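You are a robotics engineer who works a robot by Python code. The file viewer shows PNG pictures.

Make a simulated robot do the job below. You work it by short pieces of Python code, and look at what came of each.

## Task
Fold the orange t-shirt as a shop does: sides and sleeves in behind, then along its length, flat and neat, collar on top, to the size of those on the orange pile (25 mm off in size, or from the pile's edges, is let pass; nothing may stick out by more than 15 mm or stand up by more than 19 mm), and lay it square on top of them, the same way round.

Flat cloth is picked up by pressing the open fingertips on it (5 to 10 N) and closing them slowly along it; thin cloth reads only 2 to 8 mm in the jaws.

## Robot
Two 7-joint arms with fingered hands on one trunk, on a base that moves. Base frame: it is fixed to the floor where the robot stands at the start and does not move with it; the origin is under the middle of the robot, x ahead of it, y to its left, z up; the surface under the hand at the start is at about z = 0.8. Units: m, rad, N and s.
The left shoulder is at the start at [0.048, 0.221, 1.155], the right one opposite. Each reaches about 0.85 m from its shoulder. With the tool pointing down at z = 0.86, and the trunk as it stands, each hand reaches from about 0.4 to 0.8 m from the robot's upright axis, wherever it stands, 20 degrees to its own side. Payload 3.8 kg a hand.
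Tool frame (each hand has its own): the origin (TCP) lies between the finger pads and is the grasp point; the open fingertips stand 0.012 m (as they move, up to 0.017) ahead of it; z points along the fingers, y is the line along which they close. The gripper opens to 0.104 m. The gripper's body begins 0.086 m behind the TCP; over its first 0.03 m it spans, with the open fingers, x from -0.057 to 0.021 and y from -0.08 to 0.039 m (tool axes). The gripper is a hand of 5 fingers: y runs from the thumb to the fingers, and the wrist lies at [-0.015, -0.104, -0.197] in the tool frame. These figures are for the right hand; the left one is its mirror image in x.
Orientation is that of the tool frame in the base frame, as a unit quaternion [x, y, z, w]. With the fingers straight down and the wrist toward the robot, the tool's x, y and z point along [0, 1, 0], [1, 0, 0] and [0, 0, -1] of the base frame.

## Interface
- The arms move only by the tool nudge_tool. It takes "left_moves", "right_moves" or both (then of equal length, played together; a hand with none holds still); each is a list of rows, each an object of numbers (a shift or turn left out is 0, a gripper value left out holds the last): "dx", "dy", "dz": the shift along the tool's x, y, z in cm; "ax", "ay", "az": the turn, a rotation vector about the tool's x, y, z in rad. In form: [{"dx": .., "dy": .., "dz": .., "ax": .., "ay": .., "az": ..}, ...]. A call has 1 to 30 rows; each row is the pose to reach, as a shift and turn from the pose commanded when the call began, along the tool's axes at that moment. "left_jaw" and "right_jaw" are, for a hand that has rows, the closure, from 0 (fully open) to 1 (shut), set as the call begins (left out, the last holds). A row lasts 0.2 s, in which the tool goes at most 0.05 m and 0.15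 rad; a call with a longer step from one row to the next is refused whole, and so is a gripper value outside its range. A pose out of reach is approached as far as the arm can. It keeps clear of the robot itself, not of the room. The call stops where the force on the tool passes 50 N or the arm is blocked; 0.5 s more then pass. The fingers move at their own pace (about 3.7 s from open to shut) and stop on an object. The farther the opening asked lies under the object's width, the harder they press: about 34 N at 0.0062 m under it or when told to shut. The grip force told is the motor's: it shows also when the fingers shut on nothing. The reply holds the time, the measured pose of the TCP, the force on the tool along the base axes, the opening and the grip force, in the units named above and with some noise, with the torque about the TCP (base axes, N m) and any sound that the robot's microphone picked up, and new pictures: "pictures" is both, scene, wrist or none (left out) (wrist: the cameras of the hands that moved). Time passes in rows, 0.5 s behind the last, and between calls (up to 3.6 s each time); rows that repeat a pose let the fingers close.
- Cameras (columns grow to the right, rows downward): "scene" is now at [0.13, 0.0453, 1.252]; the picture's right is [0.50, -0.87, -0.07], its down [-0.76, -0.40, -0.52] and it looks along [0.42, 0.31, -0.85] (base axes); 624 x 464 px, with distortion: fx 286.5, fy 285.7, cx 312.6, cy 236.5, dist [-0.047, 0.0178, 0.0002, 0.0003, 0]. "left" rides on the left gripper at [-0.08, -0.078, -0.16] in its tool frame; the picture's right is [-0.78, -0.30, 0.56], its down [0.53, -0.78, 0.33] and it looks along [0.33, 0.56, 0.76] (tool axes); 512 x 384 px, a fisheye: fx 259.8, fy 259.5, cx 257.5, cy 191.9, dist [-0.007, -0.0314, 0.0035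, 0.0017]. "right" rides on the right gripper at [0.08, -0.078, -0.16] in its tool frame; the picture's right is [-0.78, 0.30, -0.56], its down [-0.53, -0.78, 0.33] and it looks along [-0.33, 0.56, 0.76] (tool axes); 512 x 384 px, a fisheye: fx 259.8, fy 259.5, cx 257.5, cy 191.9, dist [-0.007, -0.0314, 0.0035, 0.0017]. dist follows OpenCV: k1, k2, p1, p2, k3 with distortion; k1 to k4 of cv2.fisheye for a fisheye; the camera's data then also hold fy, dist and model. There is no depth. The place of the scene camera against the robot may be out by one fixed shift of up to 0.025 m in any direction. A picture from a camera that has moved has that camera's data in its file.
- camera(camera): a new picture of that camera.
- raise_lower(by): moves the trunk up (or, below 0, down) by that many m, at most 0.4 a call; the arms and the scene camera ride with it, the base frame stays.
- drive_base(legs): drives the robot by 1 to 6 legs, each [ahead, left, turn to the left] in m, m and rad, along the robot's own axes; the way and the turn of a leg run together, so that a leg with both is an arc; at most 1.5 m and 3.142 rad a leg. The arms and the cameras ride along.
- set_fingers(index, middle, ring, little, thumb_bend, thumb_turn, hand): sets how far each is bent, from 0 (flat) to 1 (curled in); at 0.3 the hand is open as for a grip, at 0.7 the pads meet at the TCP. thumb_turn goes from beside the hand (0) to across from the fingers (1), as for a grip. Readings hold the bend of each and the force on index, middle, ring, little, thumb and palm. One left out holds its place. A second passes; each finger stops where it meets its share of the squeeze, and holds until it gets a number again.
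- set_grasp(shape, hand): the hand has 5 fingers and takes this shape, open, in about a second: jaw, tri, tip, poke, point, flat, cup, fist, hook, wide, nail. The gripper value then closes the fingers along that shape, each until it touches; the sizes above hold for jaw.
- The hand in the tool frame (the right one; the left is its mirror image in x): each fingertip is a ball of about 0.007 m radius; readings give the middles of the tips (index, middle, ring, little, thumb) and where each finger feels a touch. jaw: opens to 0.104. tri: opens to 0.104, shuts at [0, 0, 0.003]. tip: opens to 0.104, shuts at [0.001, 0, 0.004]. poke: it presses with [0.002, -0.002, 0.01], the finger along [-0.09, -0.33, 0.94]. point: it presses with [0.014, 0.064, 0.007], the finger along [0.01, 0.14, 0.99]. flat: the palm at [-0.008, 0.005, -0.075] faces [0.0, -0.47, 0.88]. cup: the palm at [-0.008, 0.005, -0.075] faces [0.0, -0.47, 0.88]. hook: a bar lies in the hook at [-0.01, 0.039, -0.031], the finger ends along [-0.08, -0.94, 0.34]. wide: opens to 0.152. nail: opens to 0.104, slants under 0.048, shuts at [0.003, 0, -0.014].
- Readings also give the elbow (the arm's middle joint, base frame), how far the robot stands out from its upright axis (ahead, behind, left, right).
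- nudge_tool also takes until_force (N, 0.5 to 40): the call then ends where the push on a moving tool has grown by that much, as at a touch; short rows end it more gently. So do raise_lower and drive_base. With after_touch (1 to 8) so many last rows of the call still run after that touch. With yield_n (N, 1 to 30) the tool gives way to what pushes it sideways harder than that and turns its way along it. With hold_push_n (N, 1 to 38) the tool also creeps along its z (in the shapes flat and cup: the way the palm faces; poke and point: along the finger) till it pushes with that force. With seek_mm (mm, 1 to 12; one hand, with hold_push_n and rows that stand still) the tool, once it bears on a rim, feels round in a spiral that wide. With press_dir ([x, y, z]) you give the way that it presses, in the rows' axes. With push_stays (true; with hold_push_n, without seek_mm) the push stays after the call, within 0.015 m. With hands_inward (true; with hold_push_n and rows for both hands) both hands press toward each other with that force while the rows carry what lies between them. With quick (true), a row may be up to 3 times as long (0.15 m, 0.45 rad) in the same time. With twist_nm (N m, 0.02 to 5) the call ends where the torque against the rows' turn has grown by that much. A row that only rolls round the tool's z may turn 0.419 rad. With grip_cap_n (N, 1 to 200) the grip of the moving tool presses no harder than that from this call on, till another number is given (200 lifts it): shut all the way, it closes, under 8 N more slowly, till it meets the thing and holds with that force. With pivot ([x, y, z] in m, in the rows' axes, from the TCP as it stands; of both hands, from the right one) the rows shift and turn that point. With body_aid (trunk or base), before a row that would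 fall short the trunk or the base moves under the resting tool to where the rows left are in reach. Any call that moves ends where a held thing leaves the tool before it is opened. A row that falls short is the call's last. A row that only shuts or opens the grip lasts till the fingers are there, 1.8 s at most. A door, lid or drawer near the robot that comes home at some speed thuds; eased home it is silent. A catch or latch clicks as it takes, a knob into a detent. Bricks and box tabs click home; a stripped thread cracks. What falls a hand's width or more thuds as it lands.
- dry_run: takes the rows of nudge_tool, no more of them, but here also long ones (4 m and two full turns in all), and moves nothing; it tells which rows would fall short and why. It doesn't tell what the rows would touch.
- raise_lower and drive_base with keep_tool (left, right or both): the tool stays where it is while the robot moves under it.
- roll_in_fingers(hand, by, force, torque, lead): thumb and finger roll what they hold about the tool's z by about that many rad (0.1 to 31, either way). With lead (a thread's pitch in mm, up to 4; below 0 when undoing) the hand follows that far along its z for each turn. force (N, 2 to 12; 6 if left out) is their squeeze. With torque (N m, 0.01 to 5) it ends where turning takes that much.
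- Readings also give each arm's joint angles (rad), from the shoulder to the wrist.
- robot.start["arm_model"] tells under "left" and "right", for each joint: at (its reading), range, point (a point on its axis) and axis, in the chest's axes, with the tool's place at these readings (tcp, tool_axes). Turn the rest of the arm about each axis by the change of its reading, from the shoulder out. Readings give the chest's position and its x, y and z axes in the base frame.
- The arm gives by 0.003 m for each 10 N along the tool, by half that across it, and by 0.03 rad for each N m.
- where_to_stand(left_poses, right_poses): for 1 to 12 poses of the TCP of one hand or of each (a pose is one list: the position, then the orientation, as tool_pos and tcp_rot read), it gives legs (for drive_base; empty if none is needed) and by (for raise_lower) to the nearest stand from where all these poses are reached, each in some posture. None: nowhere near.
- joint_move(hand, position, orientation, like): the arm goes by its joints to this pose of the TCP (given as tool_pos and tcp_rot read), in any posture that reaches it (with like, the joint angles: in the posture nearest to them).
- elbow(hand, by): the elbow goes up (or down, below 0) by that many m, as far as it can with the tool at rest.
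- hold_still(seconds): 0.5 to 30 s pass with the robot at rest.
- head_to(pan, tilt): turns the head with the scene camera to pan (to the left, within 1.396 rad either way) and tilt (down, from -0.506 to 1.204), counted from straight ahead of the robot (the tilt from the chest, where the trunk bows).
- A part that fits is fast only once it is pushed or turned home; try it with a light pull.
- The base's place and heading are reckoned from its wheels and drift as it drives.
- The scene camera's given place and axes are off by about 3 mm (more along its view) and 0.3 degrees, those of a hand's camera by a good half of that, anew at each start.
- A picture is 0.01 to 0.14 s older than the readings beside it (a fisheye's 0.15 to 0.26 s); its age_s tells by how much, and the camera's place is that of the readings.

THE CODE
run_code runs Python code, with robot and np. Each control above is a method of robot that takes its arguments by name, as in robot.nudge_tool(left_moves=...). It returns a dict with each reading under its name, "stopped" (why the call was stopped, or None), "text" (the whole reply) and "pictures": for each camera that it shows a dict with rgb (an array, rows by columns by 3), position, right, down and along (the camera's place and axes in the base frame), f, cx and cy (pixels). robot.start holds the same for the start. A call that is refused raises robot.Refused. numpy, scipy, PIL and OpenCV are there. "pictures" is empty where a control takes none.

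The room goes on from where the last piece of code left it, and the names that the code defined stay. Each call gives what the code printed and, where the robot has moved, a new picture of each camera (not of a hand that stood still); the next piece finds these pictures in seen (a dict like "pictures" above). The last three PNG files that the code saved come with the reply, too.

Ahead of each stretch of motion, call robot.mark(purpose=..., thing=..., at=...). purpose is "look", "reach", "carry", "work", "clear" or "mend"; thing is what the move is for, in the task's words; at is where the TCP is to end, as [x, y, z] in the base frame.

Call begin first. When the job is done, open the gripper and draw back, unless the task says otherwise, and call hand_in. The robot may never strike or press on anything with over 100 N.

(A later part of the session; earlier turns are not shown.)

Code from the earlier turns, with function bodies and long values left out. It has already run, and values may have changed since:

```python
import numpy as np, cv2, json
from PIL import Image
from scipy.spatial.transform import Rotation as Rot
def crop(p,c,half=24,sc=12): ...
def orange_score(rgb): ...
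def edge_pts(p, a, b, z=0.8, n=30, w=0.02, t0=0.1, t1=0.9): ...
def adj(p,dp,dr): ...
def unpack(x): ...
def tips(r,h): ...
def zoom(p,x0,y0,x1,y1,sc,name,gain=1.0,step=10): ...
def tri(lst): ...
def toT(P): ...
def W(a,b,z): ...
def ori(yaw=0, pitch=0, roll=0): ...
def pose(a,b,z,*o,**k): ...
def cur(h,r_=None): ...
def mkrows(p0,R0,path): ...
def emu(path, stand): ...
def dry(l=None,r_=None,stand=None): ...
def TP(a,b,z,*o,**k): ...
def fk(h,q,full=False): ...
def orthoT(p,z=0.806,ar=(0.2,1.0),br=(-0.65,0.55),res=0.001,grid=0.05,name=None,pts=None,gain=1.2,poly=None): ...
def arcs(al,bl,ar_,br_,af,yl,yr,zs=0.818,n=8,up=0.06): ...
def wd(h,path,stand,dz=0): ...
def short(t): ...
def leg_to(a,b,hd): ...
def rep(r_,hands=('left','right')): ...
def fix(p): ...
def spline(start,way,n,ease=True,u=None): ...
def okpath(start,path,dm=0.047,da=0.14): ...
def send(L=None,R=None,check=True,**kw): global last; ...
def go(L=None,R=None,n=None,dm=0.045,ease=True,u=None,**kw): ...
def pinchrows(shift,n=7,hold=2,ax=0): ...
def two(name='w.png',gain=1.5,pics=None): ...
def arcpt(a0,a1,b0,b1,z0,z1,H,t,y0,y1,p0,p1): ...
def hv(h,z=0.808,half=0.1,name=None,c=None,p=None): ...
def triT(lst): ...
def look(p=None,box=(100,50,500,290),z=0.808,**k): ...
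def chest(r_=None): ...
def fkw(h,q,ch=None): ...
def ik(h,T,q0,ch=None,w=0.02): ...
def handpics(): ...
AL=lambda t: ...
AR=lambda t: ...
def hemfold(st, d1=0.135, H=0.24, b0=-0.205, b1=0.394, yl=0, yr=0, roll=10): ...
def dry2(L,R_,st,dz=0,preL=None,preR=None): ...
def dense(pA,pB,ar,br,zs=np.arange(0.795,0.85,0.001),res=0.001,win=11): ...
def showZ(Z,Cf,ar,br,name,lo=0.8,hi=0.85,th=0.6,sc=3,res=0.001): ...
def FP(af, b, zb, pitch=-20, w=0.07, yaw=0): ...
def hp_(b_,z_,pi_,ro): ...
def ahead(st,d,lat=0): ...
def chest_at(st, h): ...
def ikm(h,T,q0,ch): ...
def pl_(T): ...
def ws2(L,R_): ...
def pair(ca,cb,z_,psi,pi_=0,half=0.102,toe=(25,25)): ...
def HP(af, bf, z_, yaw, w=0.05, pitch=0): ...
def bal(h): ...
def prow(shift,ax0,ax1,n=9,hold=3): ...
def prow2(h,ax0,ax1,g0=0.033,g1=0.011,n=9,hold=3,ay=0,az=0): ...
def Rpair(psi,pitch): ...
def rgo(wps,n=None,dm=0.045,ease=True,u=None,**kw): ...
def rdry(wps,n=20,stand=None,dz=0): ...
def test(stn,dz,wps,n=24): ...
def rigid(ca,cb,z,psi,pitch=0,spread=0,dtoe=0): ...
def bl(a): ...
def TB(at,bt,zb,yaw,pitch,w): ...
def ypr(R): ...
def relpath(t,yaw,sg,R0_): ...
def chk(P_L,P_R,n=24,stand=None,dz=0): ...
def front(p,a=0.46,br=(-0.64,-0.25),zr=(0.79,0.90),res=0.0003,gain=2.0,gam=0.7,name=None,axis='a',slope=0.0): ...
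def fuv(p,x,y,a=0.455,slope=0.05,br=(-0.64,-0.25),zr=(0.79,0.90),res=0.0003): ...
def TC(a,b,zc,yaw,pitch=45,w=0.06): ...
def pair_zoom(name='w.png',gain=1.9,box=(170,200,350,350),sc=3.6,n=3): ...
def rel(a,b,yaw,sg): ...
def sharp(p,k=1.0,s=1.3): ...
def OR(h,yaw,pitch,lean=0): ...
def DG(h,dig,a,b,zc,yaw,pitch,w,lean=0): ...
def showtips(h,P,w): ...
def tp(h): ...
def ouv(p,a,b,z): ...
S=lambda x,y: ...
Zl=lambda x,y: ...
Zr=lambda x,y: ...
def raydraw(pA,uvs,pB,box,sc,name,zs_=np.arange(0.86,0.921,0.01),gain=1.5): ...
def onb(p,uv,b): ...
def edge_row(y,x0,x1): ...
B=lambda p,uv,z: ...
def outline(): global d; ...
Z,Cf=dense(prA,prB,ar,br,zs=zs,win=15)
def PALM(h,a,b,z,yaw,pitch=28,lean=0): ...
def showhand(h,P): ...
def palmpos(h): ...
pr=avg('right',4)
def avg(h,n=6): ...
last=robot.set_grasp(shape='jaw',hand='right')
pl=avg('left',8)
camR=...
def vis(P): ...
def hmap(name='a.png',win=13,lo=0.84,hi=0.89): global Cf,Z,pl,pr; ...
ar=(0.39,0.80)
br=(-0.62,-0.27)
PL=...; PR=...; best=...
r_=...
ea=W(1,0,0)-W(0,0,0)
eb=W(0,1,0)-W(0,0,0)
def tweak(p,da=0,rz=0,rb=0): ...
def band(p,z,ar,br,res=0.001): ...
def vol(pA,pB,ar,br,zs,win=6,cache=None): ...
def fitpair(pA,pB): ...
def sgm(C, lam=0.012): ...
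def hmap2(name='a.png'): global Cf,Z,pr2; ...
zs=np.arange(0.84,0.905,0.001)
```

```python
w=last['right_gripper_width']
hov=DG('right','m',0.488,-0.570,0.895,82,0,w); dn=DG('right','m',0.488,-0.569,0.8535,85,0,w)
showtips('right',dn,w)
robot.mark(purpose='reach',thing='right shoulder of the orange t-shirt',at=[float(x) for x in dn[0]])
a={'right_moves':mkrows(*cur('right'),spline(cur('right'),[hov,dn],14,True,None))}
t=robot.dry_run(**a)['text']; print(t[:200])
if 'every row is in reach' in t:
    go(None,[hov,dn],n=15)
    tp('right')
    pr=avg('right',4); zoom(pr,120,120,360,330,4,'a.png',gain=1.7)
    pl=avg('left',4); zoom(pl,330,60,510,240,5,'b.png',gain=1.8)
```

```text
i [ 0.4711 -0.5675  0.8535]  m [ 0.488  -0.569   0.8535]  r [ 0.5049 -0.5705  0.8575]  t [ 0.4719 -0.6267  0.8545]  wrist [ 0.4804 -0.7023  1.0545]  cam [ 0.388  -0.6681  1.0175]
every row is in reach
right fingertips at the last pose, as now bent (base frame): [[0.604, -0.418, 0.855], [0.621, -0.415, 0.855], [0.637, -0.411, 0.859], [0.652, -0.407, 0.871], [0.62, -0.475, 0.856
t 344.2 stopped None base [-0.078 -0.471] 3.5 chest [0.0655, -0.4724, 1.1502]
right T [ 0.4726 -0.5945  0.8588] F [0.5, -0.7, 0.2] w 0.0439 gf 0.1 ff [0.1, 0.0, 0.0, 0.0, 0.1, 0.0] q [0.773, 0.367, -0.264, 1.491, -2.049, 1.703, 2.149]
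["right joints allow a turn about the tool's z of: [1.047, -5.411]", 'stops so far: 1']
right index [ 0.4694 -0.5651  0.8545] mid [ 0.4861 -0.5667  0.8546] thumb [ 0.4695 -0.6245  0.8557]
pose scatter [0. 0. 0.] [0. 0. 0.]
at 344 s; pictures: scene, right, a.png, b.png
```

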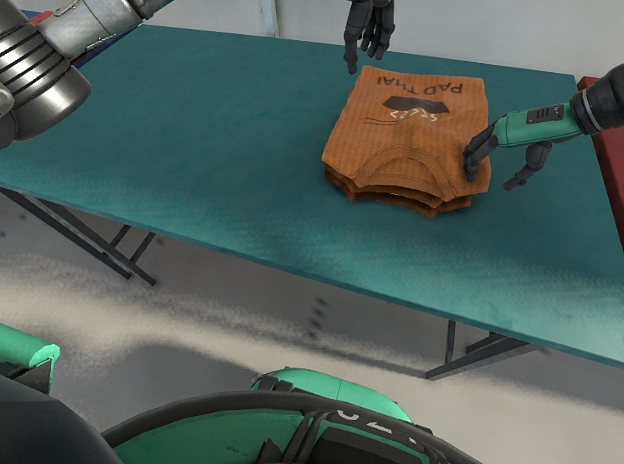

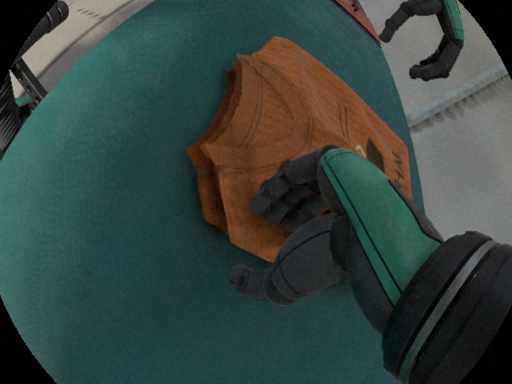

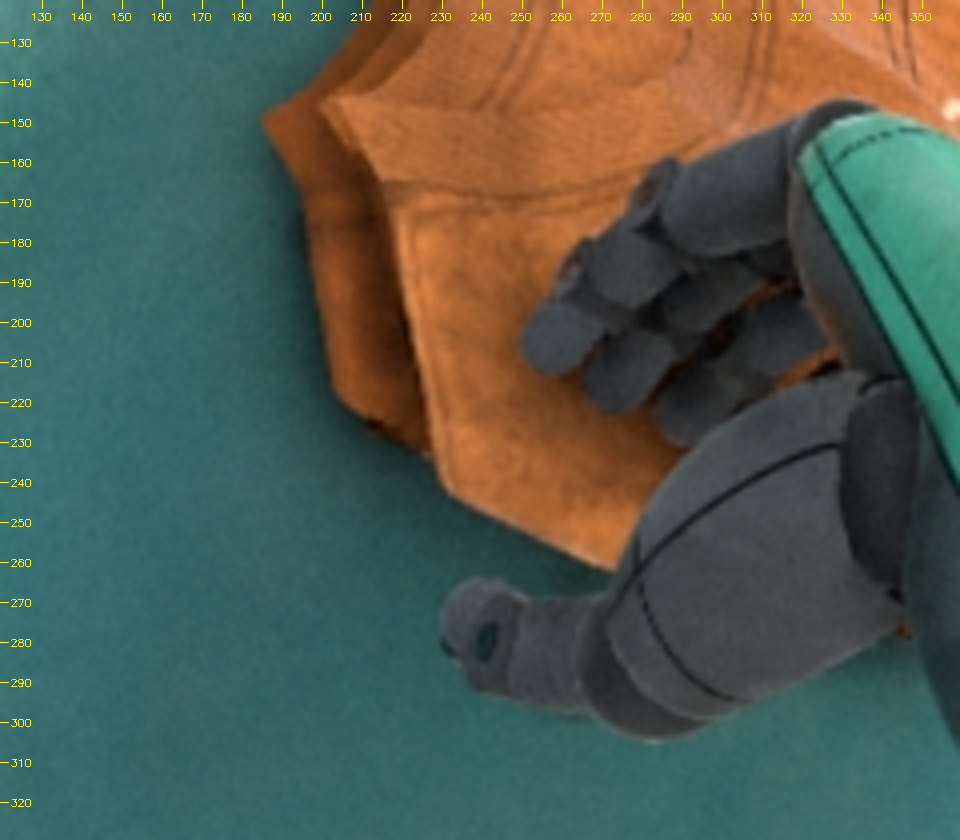

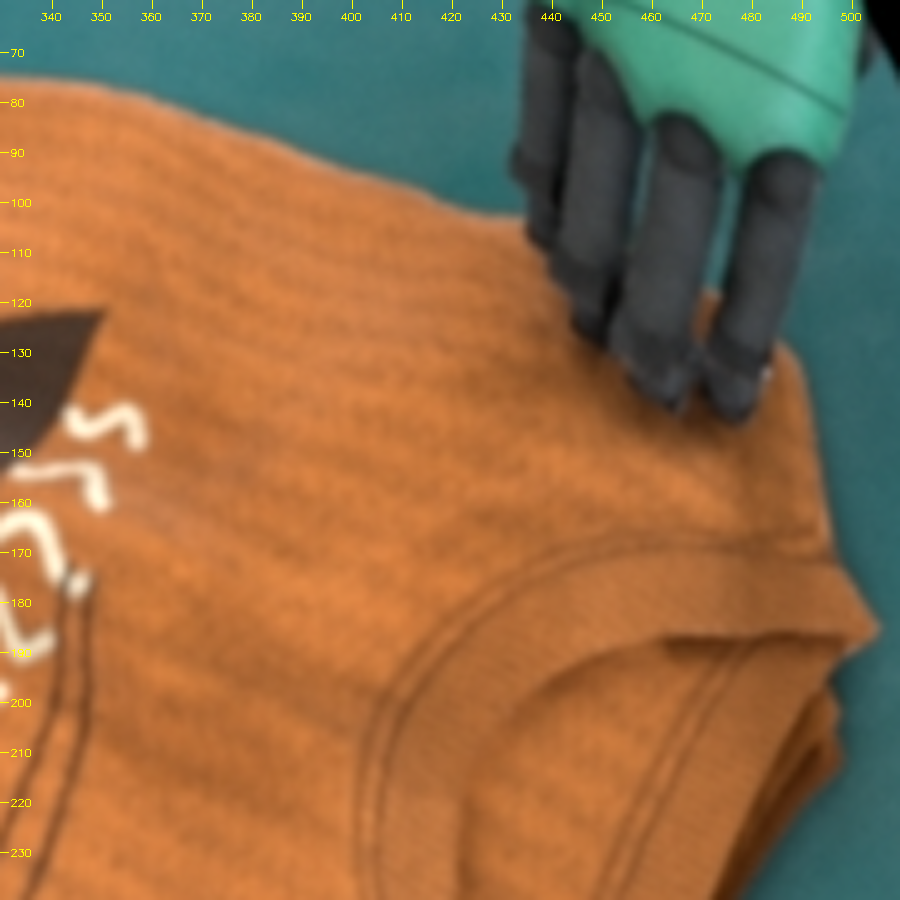

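```python
Rs=[DG('right','m',0.488,b_,z_,85,0,w) for b_,z_ in [(-0.569,0.852),(-0.568,0.851),(-0.565,0.851),(-0.561,0.851),(-0.557,0.851),(-0.555,0.851)]]
robot.mark(purpose='work',thing='right shoulder of the orange t-shirt',at=[float(x) for x in Rs[-1][0]])
send(None,Rs)
tp('right')
pr=avg('right',4); zoom(pr,120,120,360,330,4,'a.png',gain=1.7)
pl=avg('left',4); zoom(pl,330,60,510,240,5,'b.png',gain=1.8)
psf=fix(avg('scene',4)); zoom(psf,300,50,560,230,4.6,'s.png',gain=1.2)
```

```text
t 345.8 stopped None base [-0.078 -0.471] 3.5 chest [0.0654, -0.4727, 1.1502]
right T [ 0.4743 -0.5837  0.8552] F [0.8, -1.9, 2.0] w 0.0442 gf 0.1 ff [0.0, 0.1, 0.0, 0.1, 0.0, 0.0] q [0.782, 0.351, -0.284, 1.473, -2.056, 1.689, 2.143]
["right joints allow a turn about the tool's z of: [1.047, -5.411]", 'stops so far: 1']
right index [ 0.4707 -0.5544  0.8509] mid [ 0.4875 -0.5558  0.8511] thumb [ 0.4715 -0.6138  0.852 ]
pose scatter [0. 0. 0.] [0. 0. 0.]
at 346 s; pictures: scene, right, a.png, b.png, s.png
```

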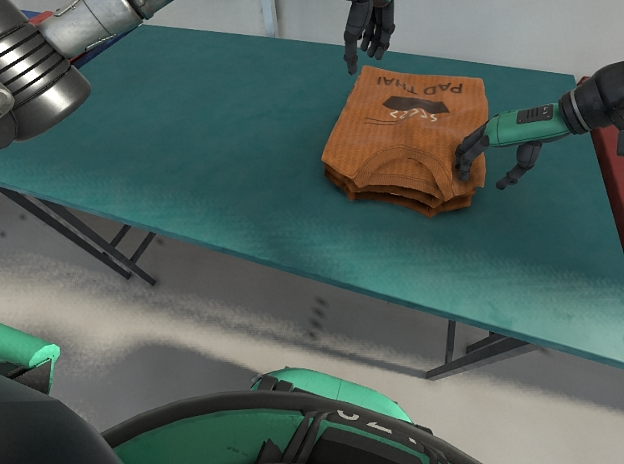

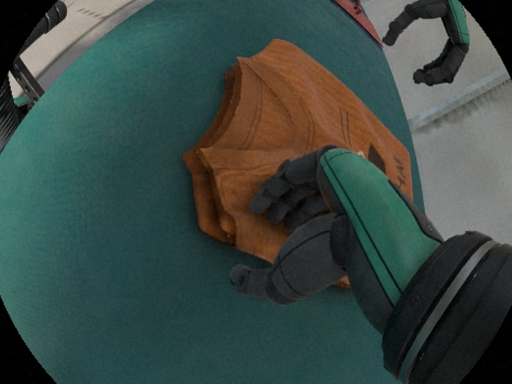

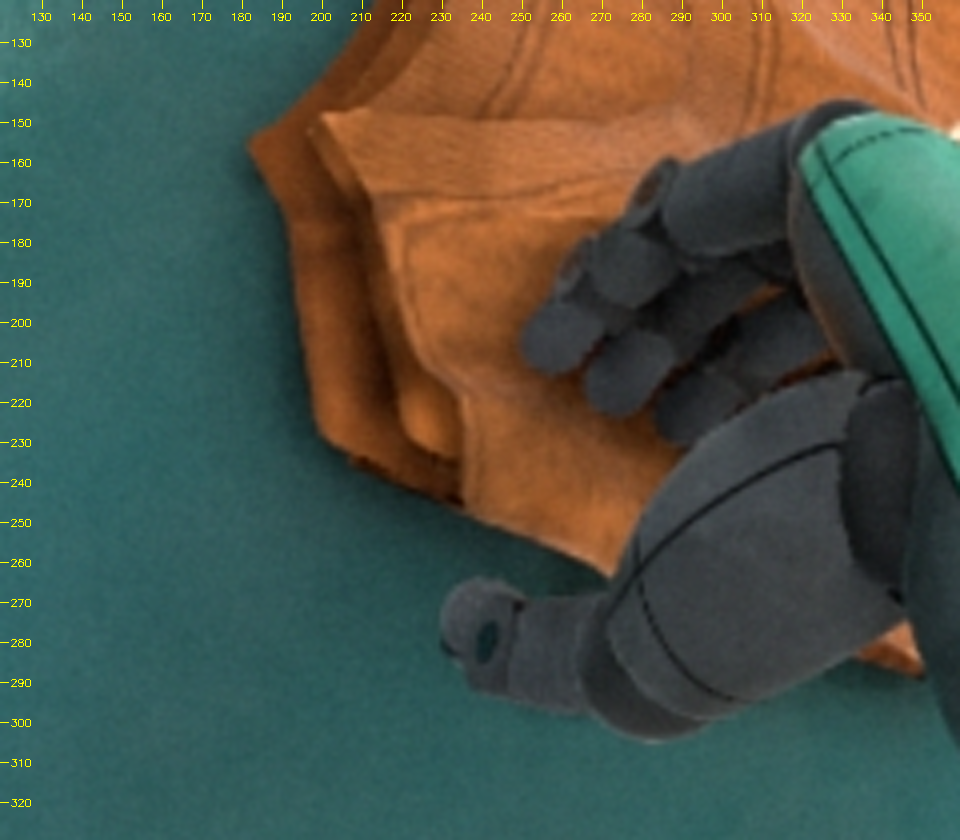

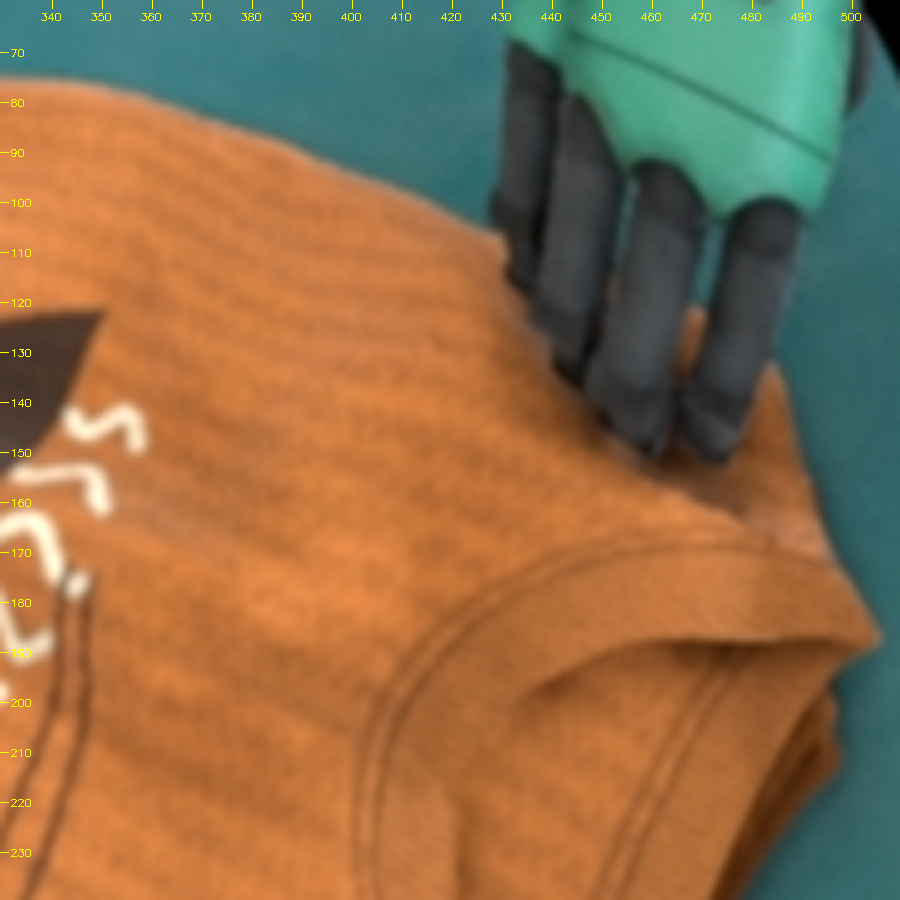

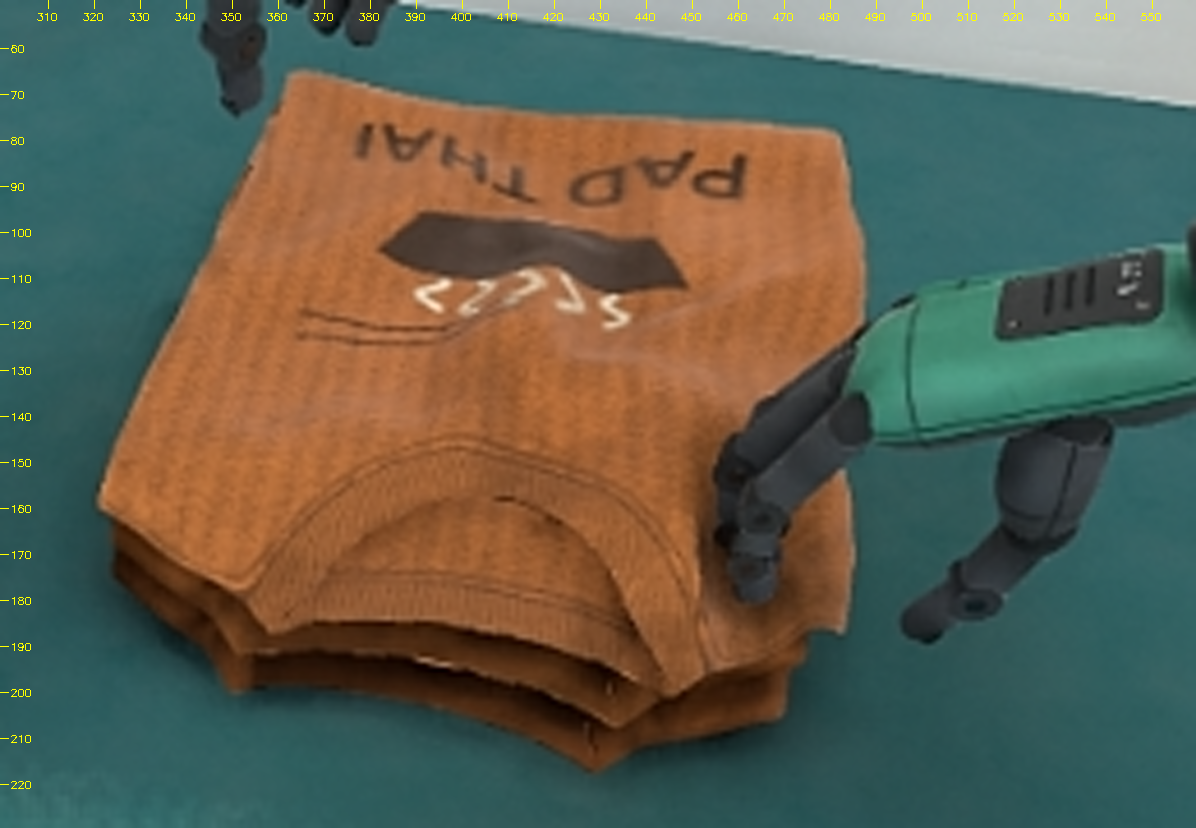

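```python
R=ori(32,3); PR=(W(0.44,-0.515,1.135)-R@camR['pos'],R)
wp=[DG('right','m',0.488,-0.554,0.875,85,0,w),DG('right','m',0.51,-0.55,0.93,68,1,w),PR]
robot.mark(purpose='clear',thing='right shoulder of the orange t-shirt',at=[float(x) for x in PR[0]])
r_=go(None,wp,n=14)
if last['stopped']: r_=go(None,wp[1:],n=11)
pl=avg('left',10); pr=avg('right',10); psf=fix(avg('scene',6))
hmap2()
a1=orthoT(pl,z=0.862,ar=(0.36,0.82),br=(-0.63,-0.26),res=0.0006,grid=0.02,gain=1.6); a2=orthoT(pr,z=0.862,ar=(0.36,0.82),br=(-0.63,-0.26),res=0.0006,grid=0.02,gain=1.6)
Image.fromarray(np.hstack([a1,a2]).astype(np.uint8)).save('b.png')
zoom(psf,300,50,560,230,4.6,'s.png',gain=1.2)
outline()
```

```text
t 349.4 stopped None base [-0.078 -0.471] 3.5 chest [0.0656, -0.4723, 1.1497]
right T [ 0.5559 -0.5367  0.9784] F [0.4, -0.5, -0.2] w 0.044 gf 0.1 ff [0.0, 0.0, 0.0, 0.0, 0.0, 0.1] q [0.967, 0.094, -0.23, 1.546, -2.698, 1.632, 3.005]
["right joints allow a turn about the tool's z of: [0.0, -1.396]", 'stops so far: 1']
pose scatter [0. 0. 0.] [0. 0. 0.]
fit [-4.33  2.1  -0.49] -0.68
R 85 484.0 [array([ 0.7743, -0.5712])]
R 95 485.5 [array([ 0.7348, -0.5759])]
R 105 487.7 [array([ 0.6983, -0.582 ])]
R 115 487.8 [array([ 0.6627, -0.5834])]
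R 125 487.5 [array([ 0.6289, -0.5842])]
R 135 485.7 [array([ 0.5962, -0.5821])]
R 145 485.1 [array([ 0.566 , -0.5824])]
R 155 485.4 [array([ 0.538 , -0.5841])]
R 165 485.9 [array([ 0.5115, -0.5861])]
R 175 486.7 [array([ 0.4866, -0.5886])]
R 185 485.7 [array([ 0.462 , -0.5879])]
L 70 361.1 [array([ 0.7339, -0.2949])]
L 80 356.0 [array([ 0.6889, -0.2951])]
L 90 350.9 [array([ 0.6468, -0.2954])]
L 100 346.6 [array([ 0.608 , -0.2971])]
L 110 341.9 [array([ 0.5714, -0.2981])]
L 120 337.1 [array([ 0.537 , -0.2987])]
L 130 331.8 [array([ 0.5043, -0.2984])]
L 140 327.2 [array([ 0.4739, -0.2995])]
L 150 323.2 [array([ 0.4454, -0.3014])]
at 349 s; pictures: scene, right, a.png, b.png, s.png
```

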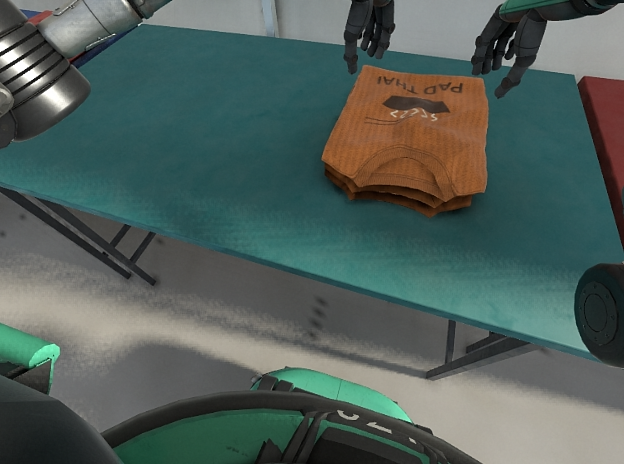

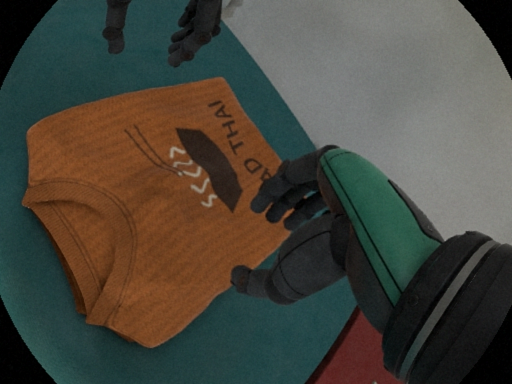

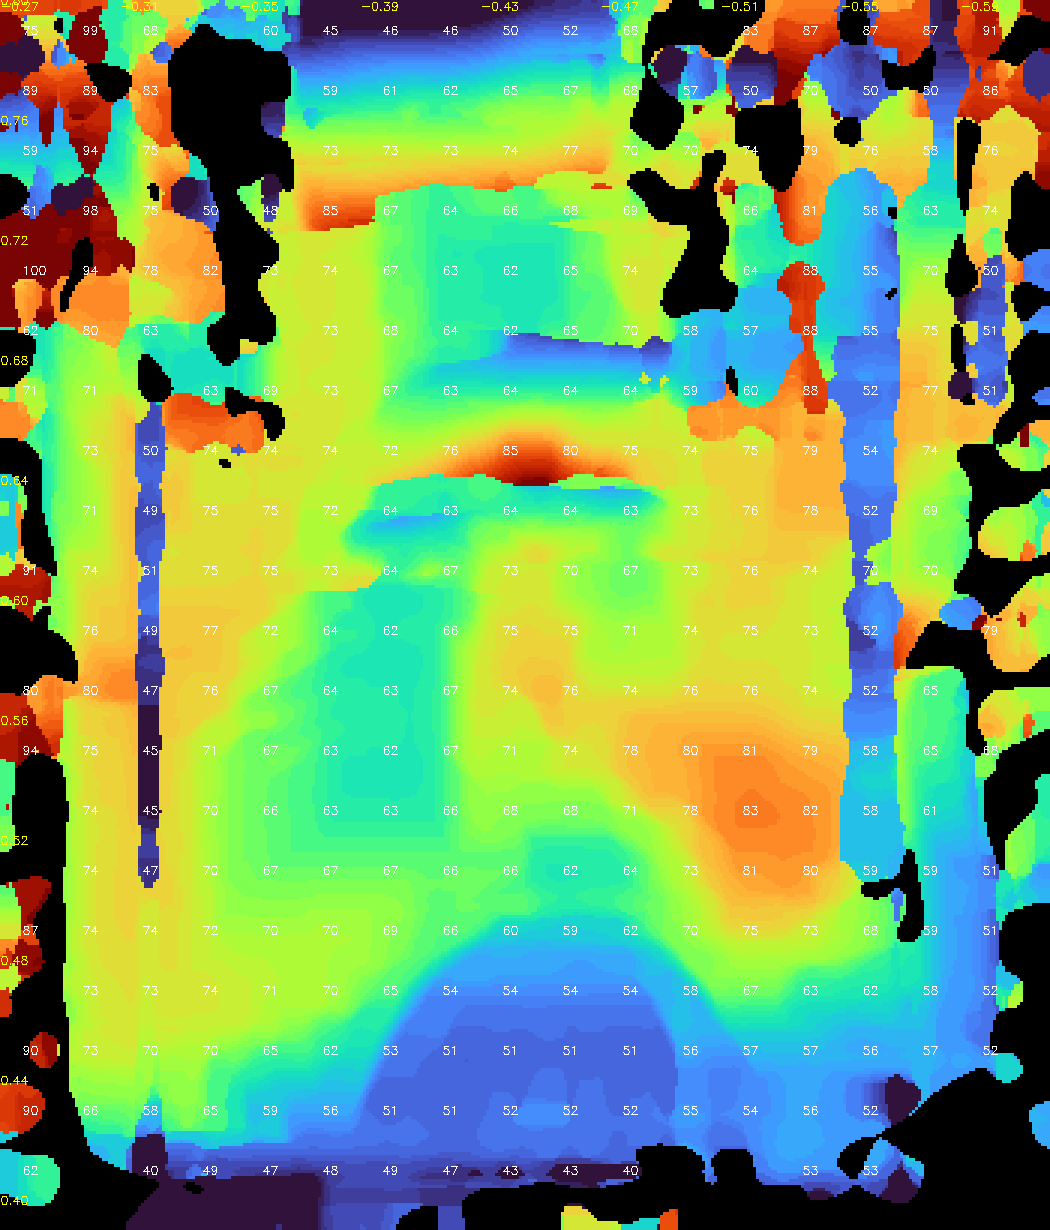

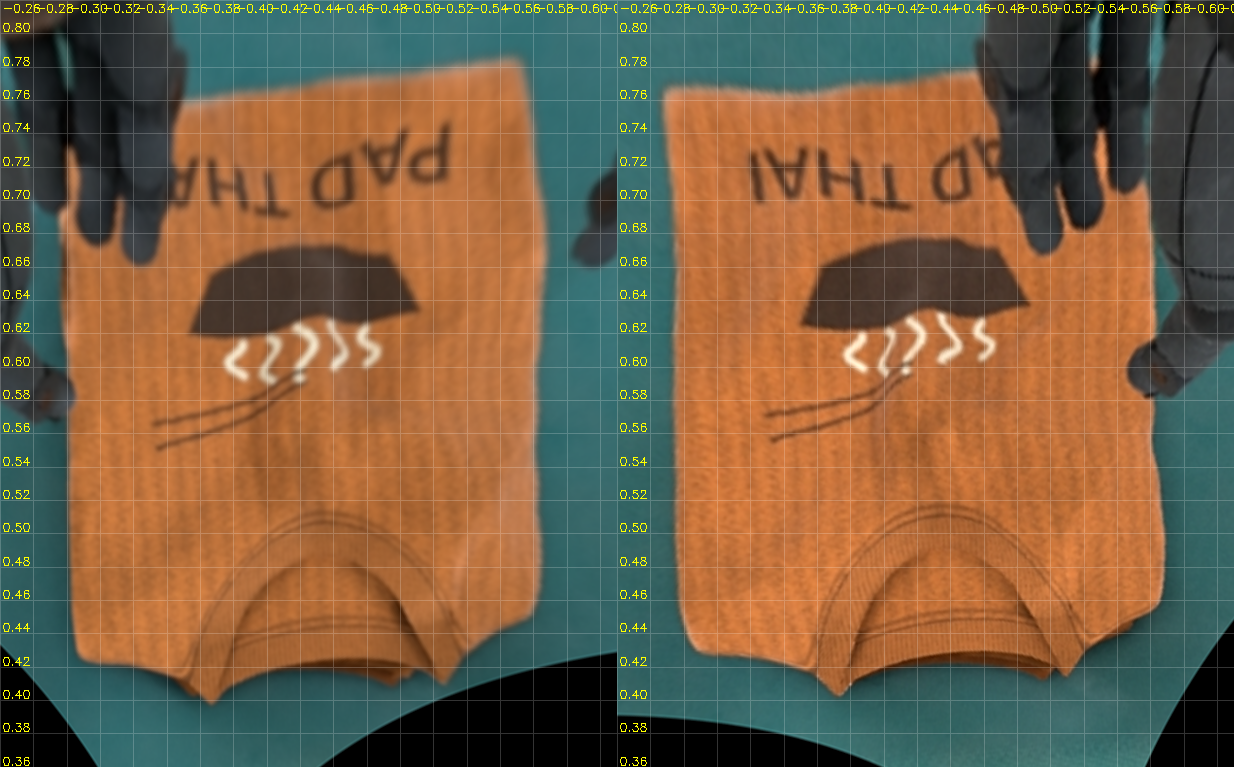

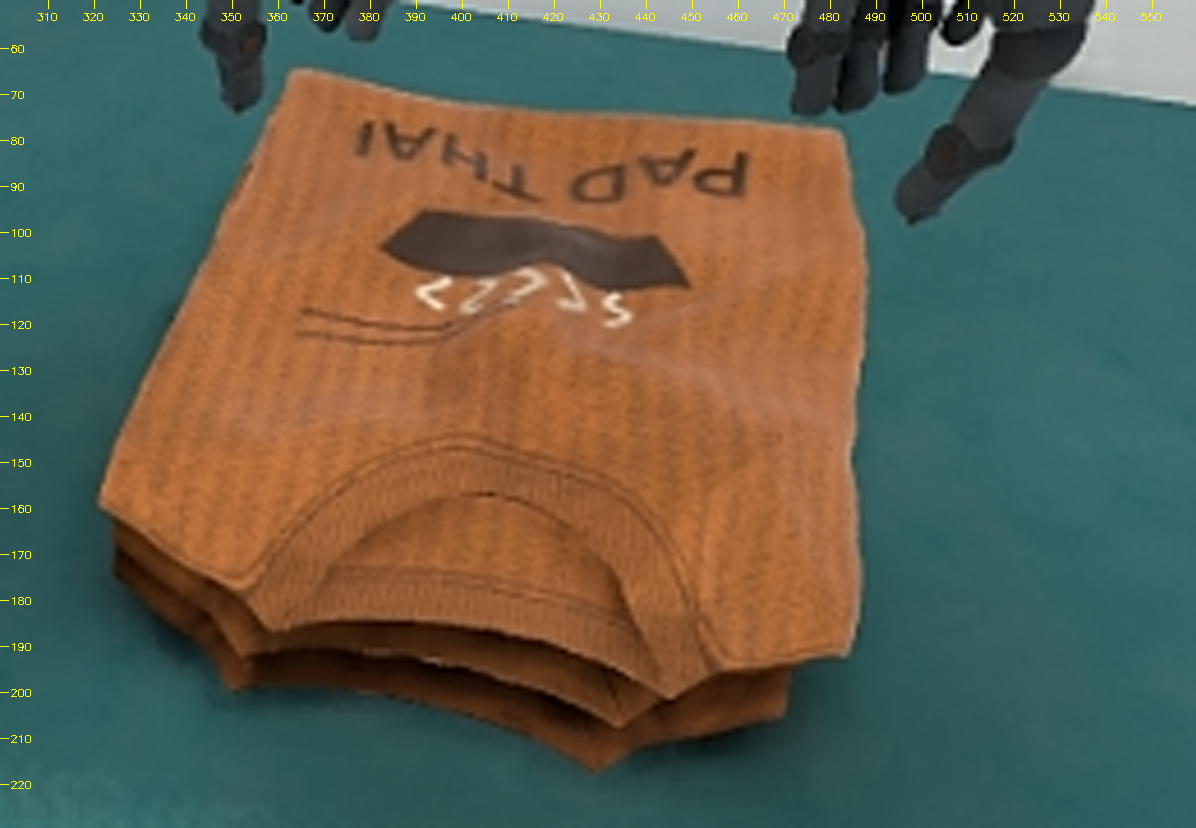

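```python
hov=DG('right','m',0.528,-0.517,0.915,78,3,w); dn=DG('right','m',0.528,-0.516,0.872,84,3,w)
showtips('right',dn,w)
robot.mark(purpose='reach',thing='hump on the orange t-shirt',at=[float(x) for x in dn[0]])
r_=go(None,[hov,dn],n=11)
if r_ is not None:
    Rs=[DG('right','m',0.528,-0.516+0.0004*i,z_,84,3,w) for i,z_ in enumerate([0.867,0.863,0.860,0.858,0.856,0.854,0.853,0.852])]
    robot.mark(purpose='work',thing='hump on the orange t-shirt',at=[float(x) for x in Rs[-1][0]])
    send(None,Rs,until_force=5)
    tp('right')
    pr=avg('right',4); zoom(pr,120,80,360,330,4,'a.png',gain=1.7)
    psf=fix(avg('scene',4)); zoom(psf,300,50,560,230,4.6,'s.png',gain=1.2)
```

```text
i [ 0.5111 -0.5142  0.872 ]  m [ 0.528 -0.516  0.872]  r [ 0.5449 -0.518   0.876 ]  t [ 0.5109 -0.5734  0.8699]  wrist [ 0.5169 -0.6594  1.0657]  cam [ 0.4254 -0.6217  1.0302]
t 351.9 stopped None base [-0.078 -0.471] 3.5 chest [0.0655, -0.4725, 1.1507]
right T [ 0.5138 -0.5446  0.8748] F [0.7, -0.6, 0.1] w 0.0439 gf 0.3 ff [0.1, 0.1, 0.1, 0.0, 0.0, 0.0] q [0.934, 0.257, -0.332, 1.274, -2.066, 1.63, 2.135]
["right joints allow a turn about the tool's z of: [0.873, -0.873]", 'stops so far: 1']
t 354.1 stopped stopped in row 8 (right hand): the force on the tool changed by as much as was asked; the commanded pose now lies on the row's line, as far along as the tool got base [-0.078 -0.471] 3.5 chest [0.065, -0.4726, 1.1507]
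right T [ 0.5143 -0.5423  0.8594] F [-0.3, -1.5, 2.7] w 0.044 gf 0.0 ff [0.0, 0.0, 0.0, 0.0, 0.0, 0.0] q [0.913, 0.255, -0.335, 1.255, -2.063, 1.593, 2.107]
["right joints allow a turn about the tool's z of: [0.873, -0.873]", 'stops so far: 1', "stopped in row 8 (right hand): the force on the tool changed by as much as was asked; the commanded pose now lies on the row's line, as far along as the tool got"]
right index [ 0.5112 -0.5127  0.8568] mid [ 0.5285 -0.5149  0.8567] thumb [ 0.5111 -0.5721  0.8544]
pose scatter [0. 0. 0.] [0. 0. 0.]
at 354 s; pictures: scene, right, a.png, s.png
```

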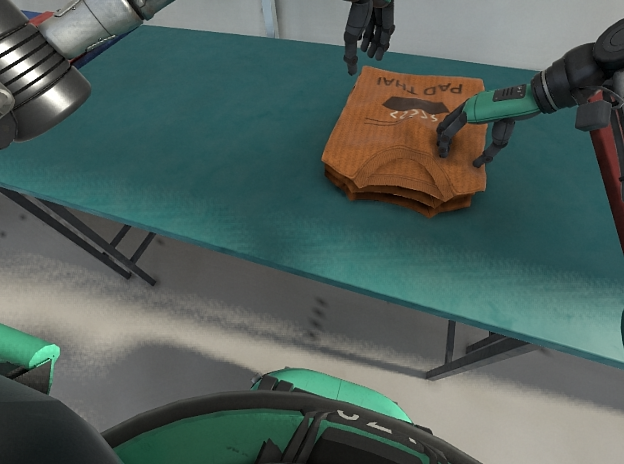

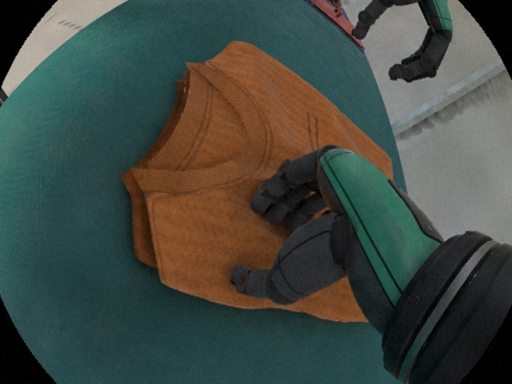

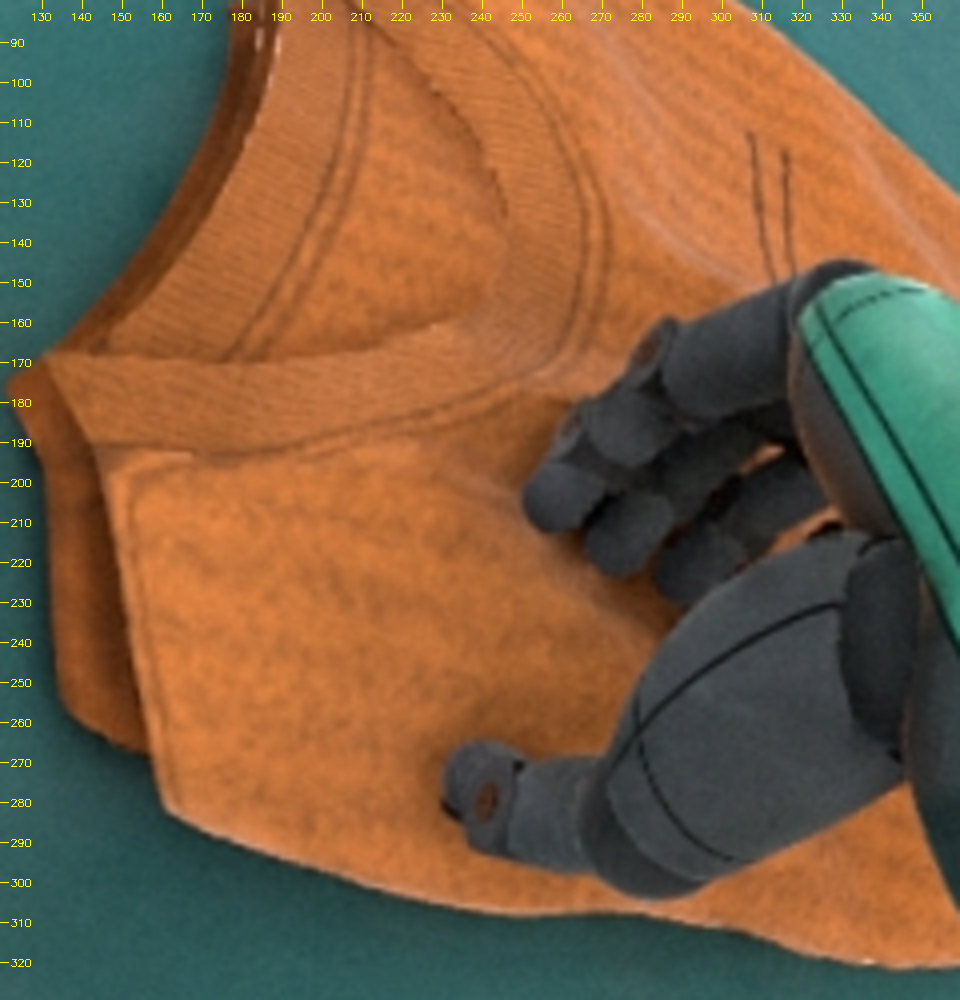

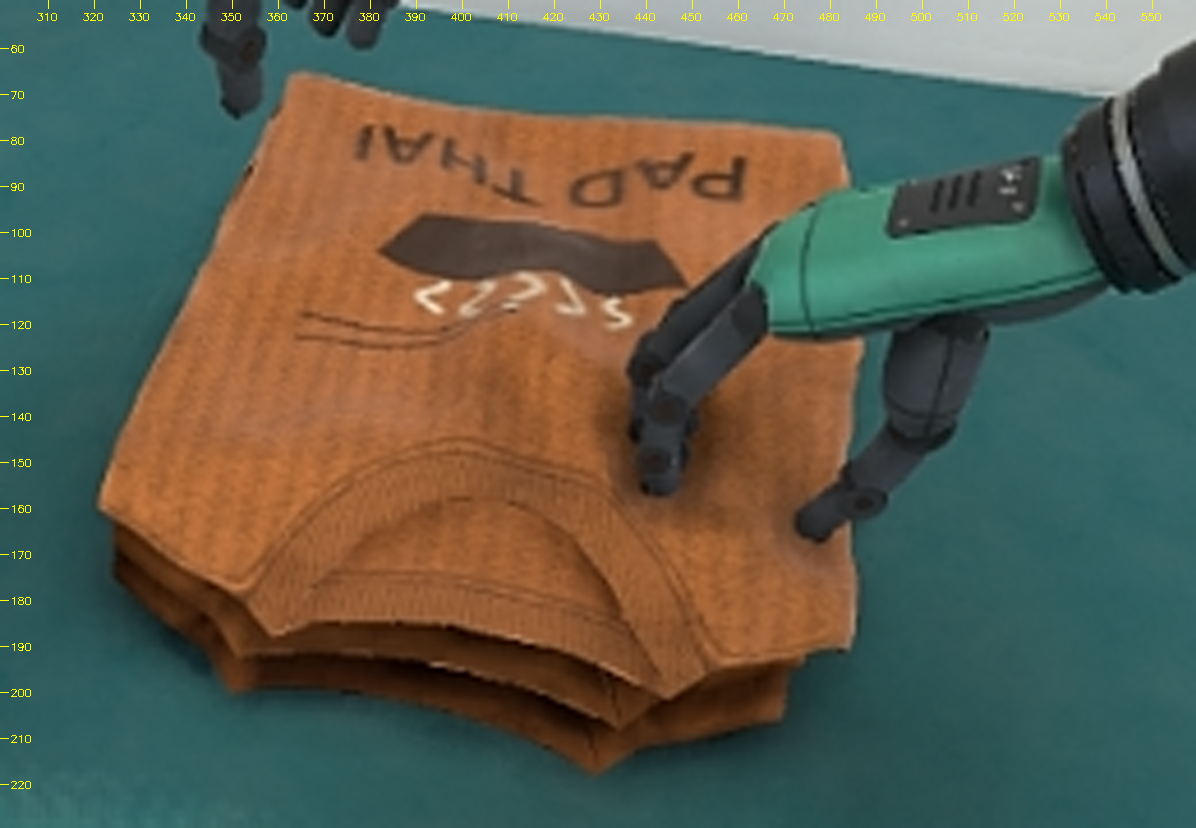

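```python
R=ori(32,3); PR=(W(0.425,-0.53,1.135)-R@camR['pos'],R)
wp=[DG('right','m',0.528,-0.514,0.885,84,3,w),DG('right','m',0.535,-0.525,0.935,66,3,w),PR]
robot.mark(purpose='clear',thing='hump on the orange t-shirt',at=[float(x) for x in PR[0]])
r_=go(None,wp,n=13)
if last['stopped']: r_=go(None,wp[1:],n=11)
pl=avg('left',10); pr=avg('right',10); psf=fix(avg('scene',6))
hmap2()
a1=orthoT(pl,z=0.862,ar=(0.36,0.82),br=(-0.63,-0.26),res=0.0006,grid=0.02,gain=1.6); a2=orthoT(pr,z=0.862,ar=(0.36,0.82),br=(-0.63,-0.26),res=0.0006,grid=0.02,gain=1.6)
Image.fromarray(np.hstack([a1,a2]).astype(np.uint8)).save('b.png')
zoom(psf,300,50,560,230,4.6,'s.png',gain=1.2)
outline()
```

```text
t 357.2 stopped None base [-0.078 -0.471] 3.5 chest [0.0655, -0.4724, 1.1512]
right T [ 0.541  -0.5521  0.9782] F [0.5, -0.6, 0.1] w 0.0442 gf 0.1 ff [0.0, 0.0, 0.1, 0.0, 0.1, 0.0] q [0.918, 0.122, -0.209, 1.632, -2.688, 1.672, 3.007]
["right joints allow a turn about the tool's z of: [0.0, -1.571]", 'stops so far: 1']
pose scatter [0. 0. 0.] [0. 0. 0.]
fit [-4.08  2.68 -0.62] -0.669
R 85 483.3 [array([ 0.7784, -0.5707])]
R 95 484.8 [array([ 0.7386, -0.5755])]
R 105 487.3 [array([ 0.7021, -0.5822])]
R 115 487.5 [array([ 0.6663, -0.5839])]
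R 125 487.2 [array([ 0.6323, -0.5846])]
R 135 485.6 [array([ 0.5994, -0.5829])]
R 145 485.1 [array([ 0.569 , -0.5832])]
R 155 484.6 [array([ 0.5403, -0.5836])]
R 165 485.0 [array([ 0.5137, -0.5854])]
R 175 485.7 [array([ 0.4886, -0.5877])]
R 185 485.3 [array([ 0.4641, -0.5882])]
L 70 361.5 [array([ 0.7386, -0.2949])]
L 80 356.3 [array([ 0.6931, -0.2949])]
L 90 351.1 [array([ 0.6507, -0.295 ])]
L 100 346.6 [array([ 0.6115, -0.2965])]
L 110 342.1 [array([ 0.5747, -0.2977])]
L 120 337.5 [array([ 0.5402, -0.2988])]
L 130 332.2 [array([ 0.5073, -0.2986])]
L 140 327.6 [array([ 0.4766, -0.2995])]
L 150 323.4 [array([ 0.4479, -0.3011])]
at 357 s; pictures: scene, right, a.png, b.png, s.png
```

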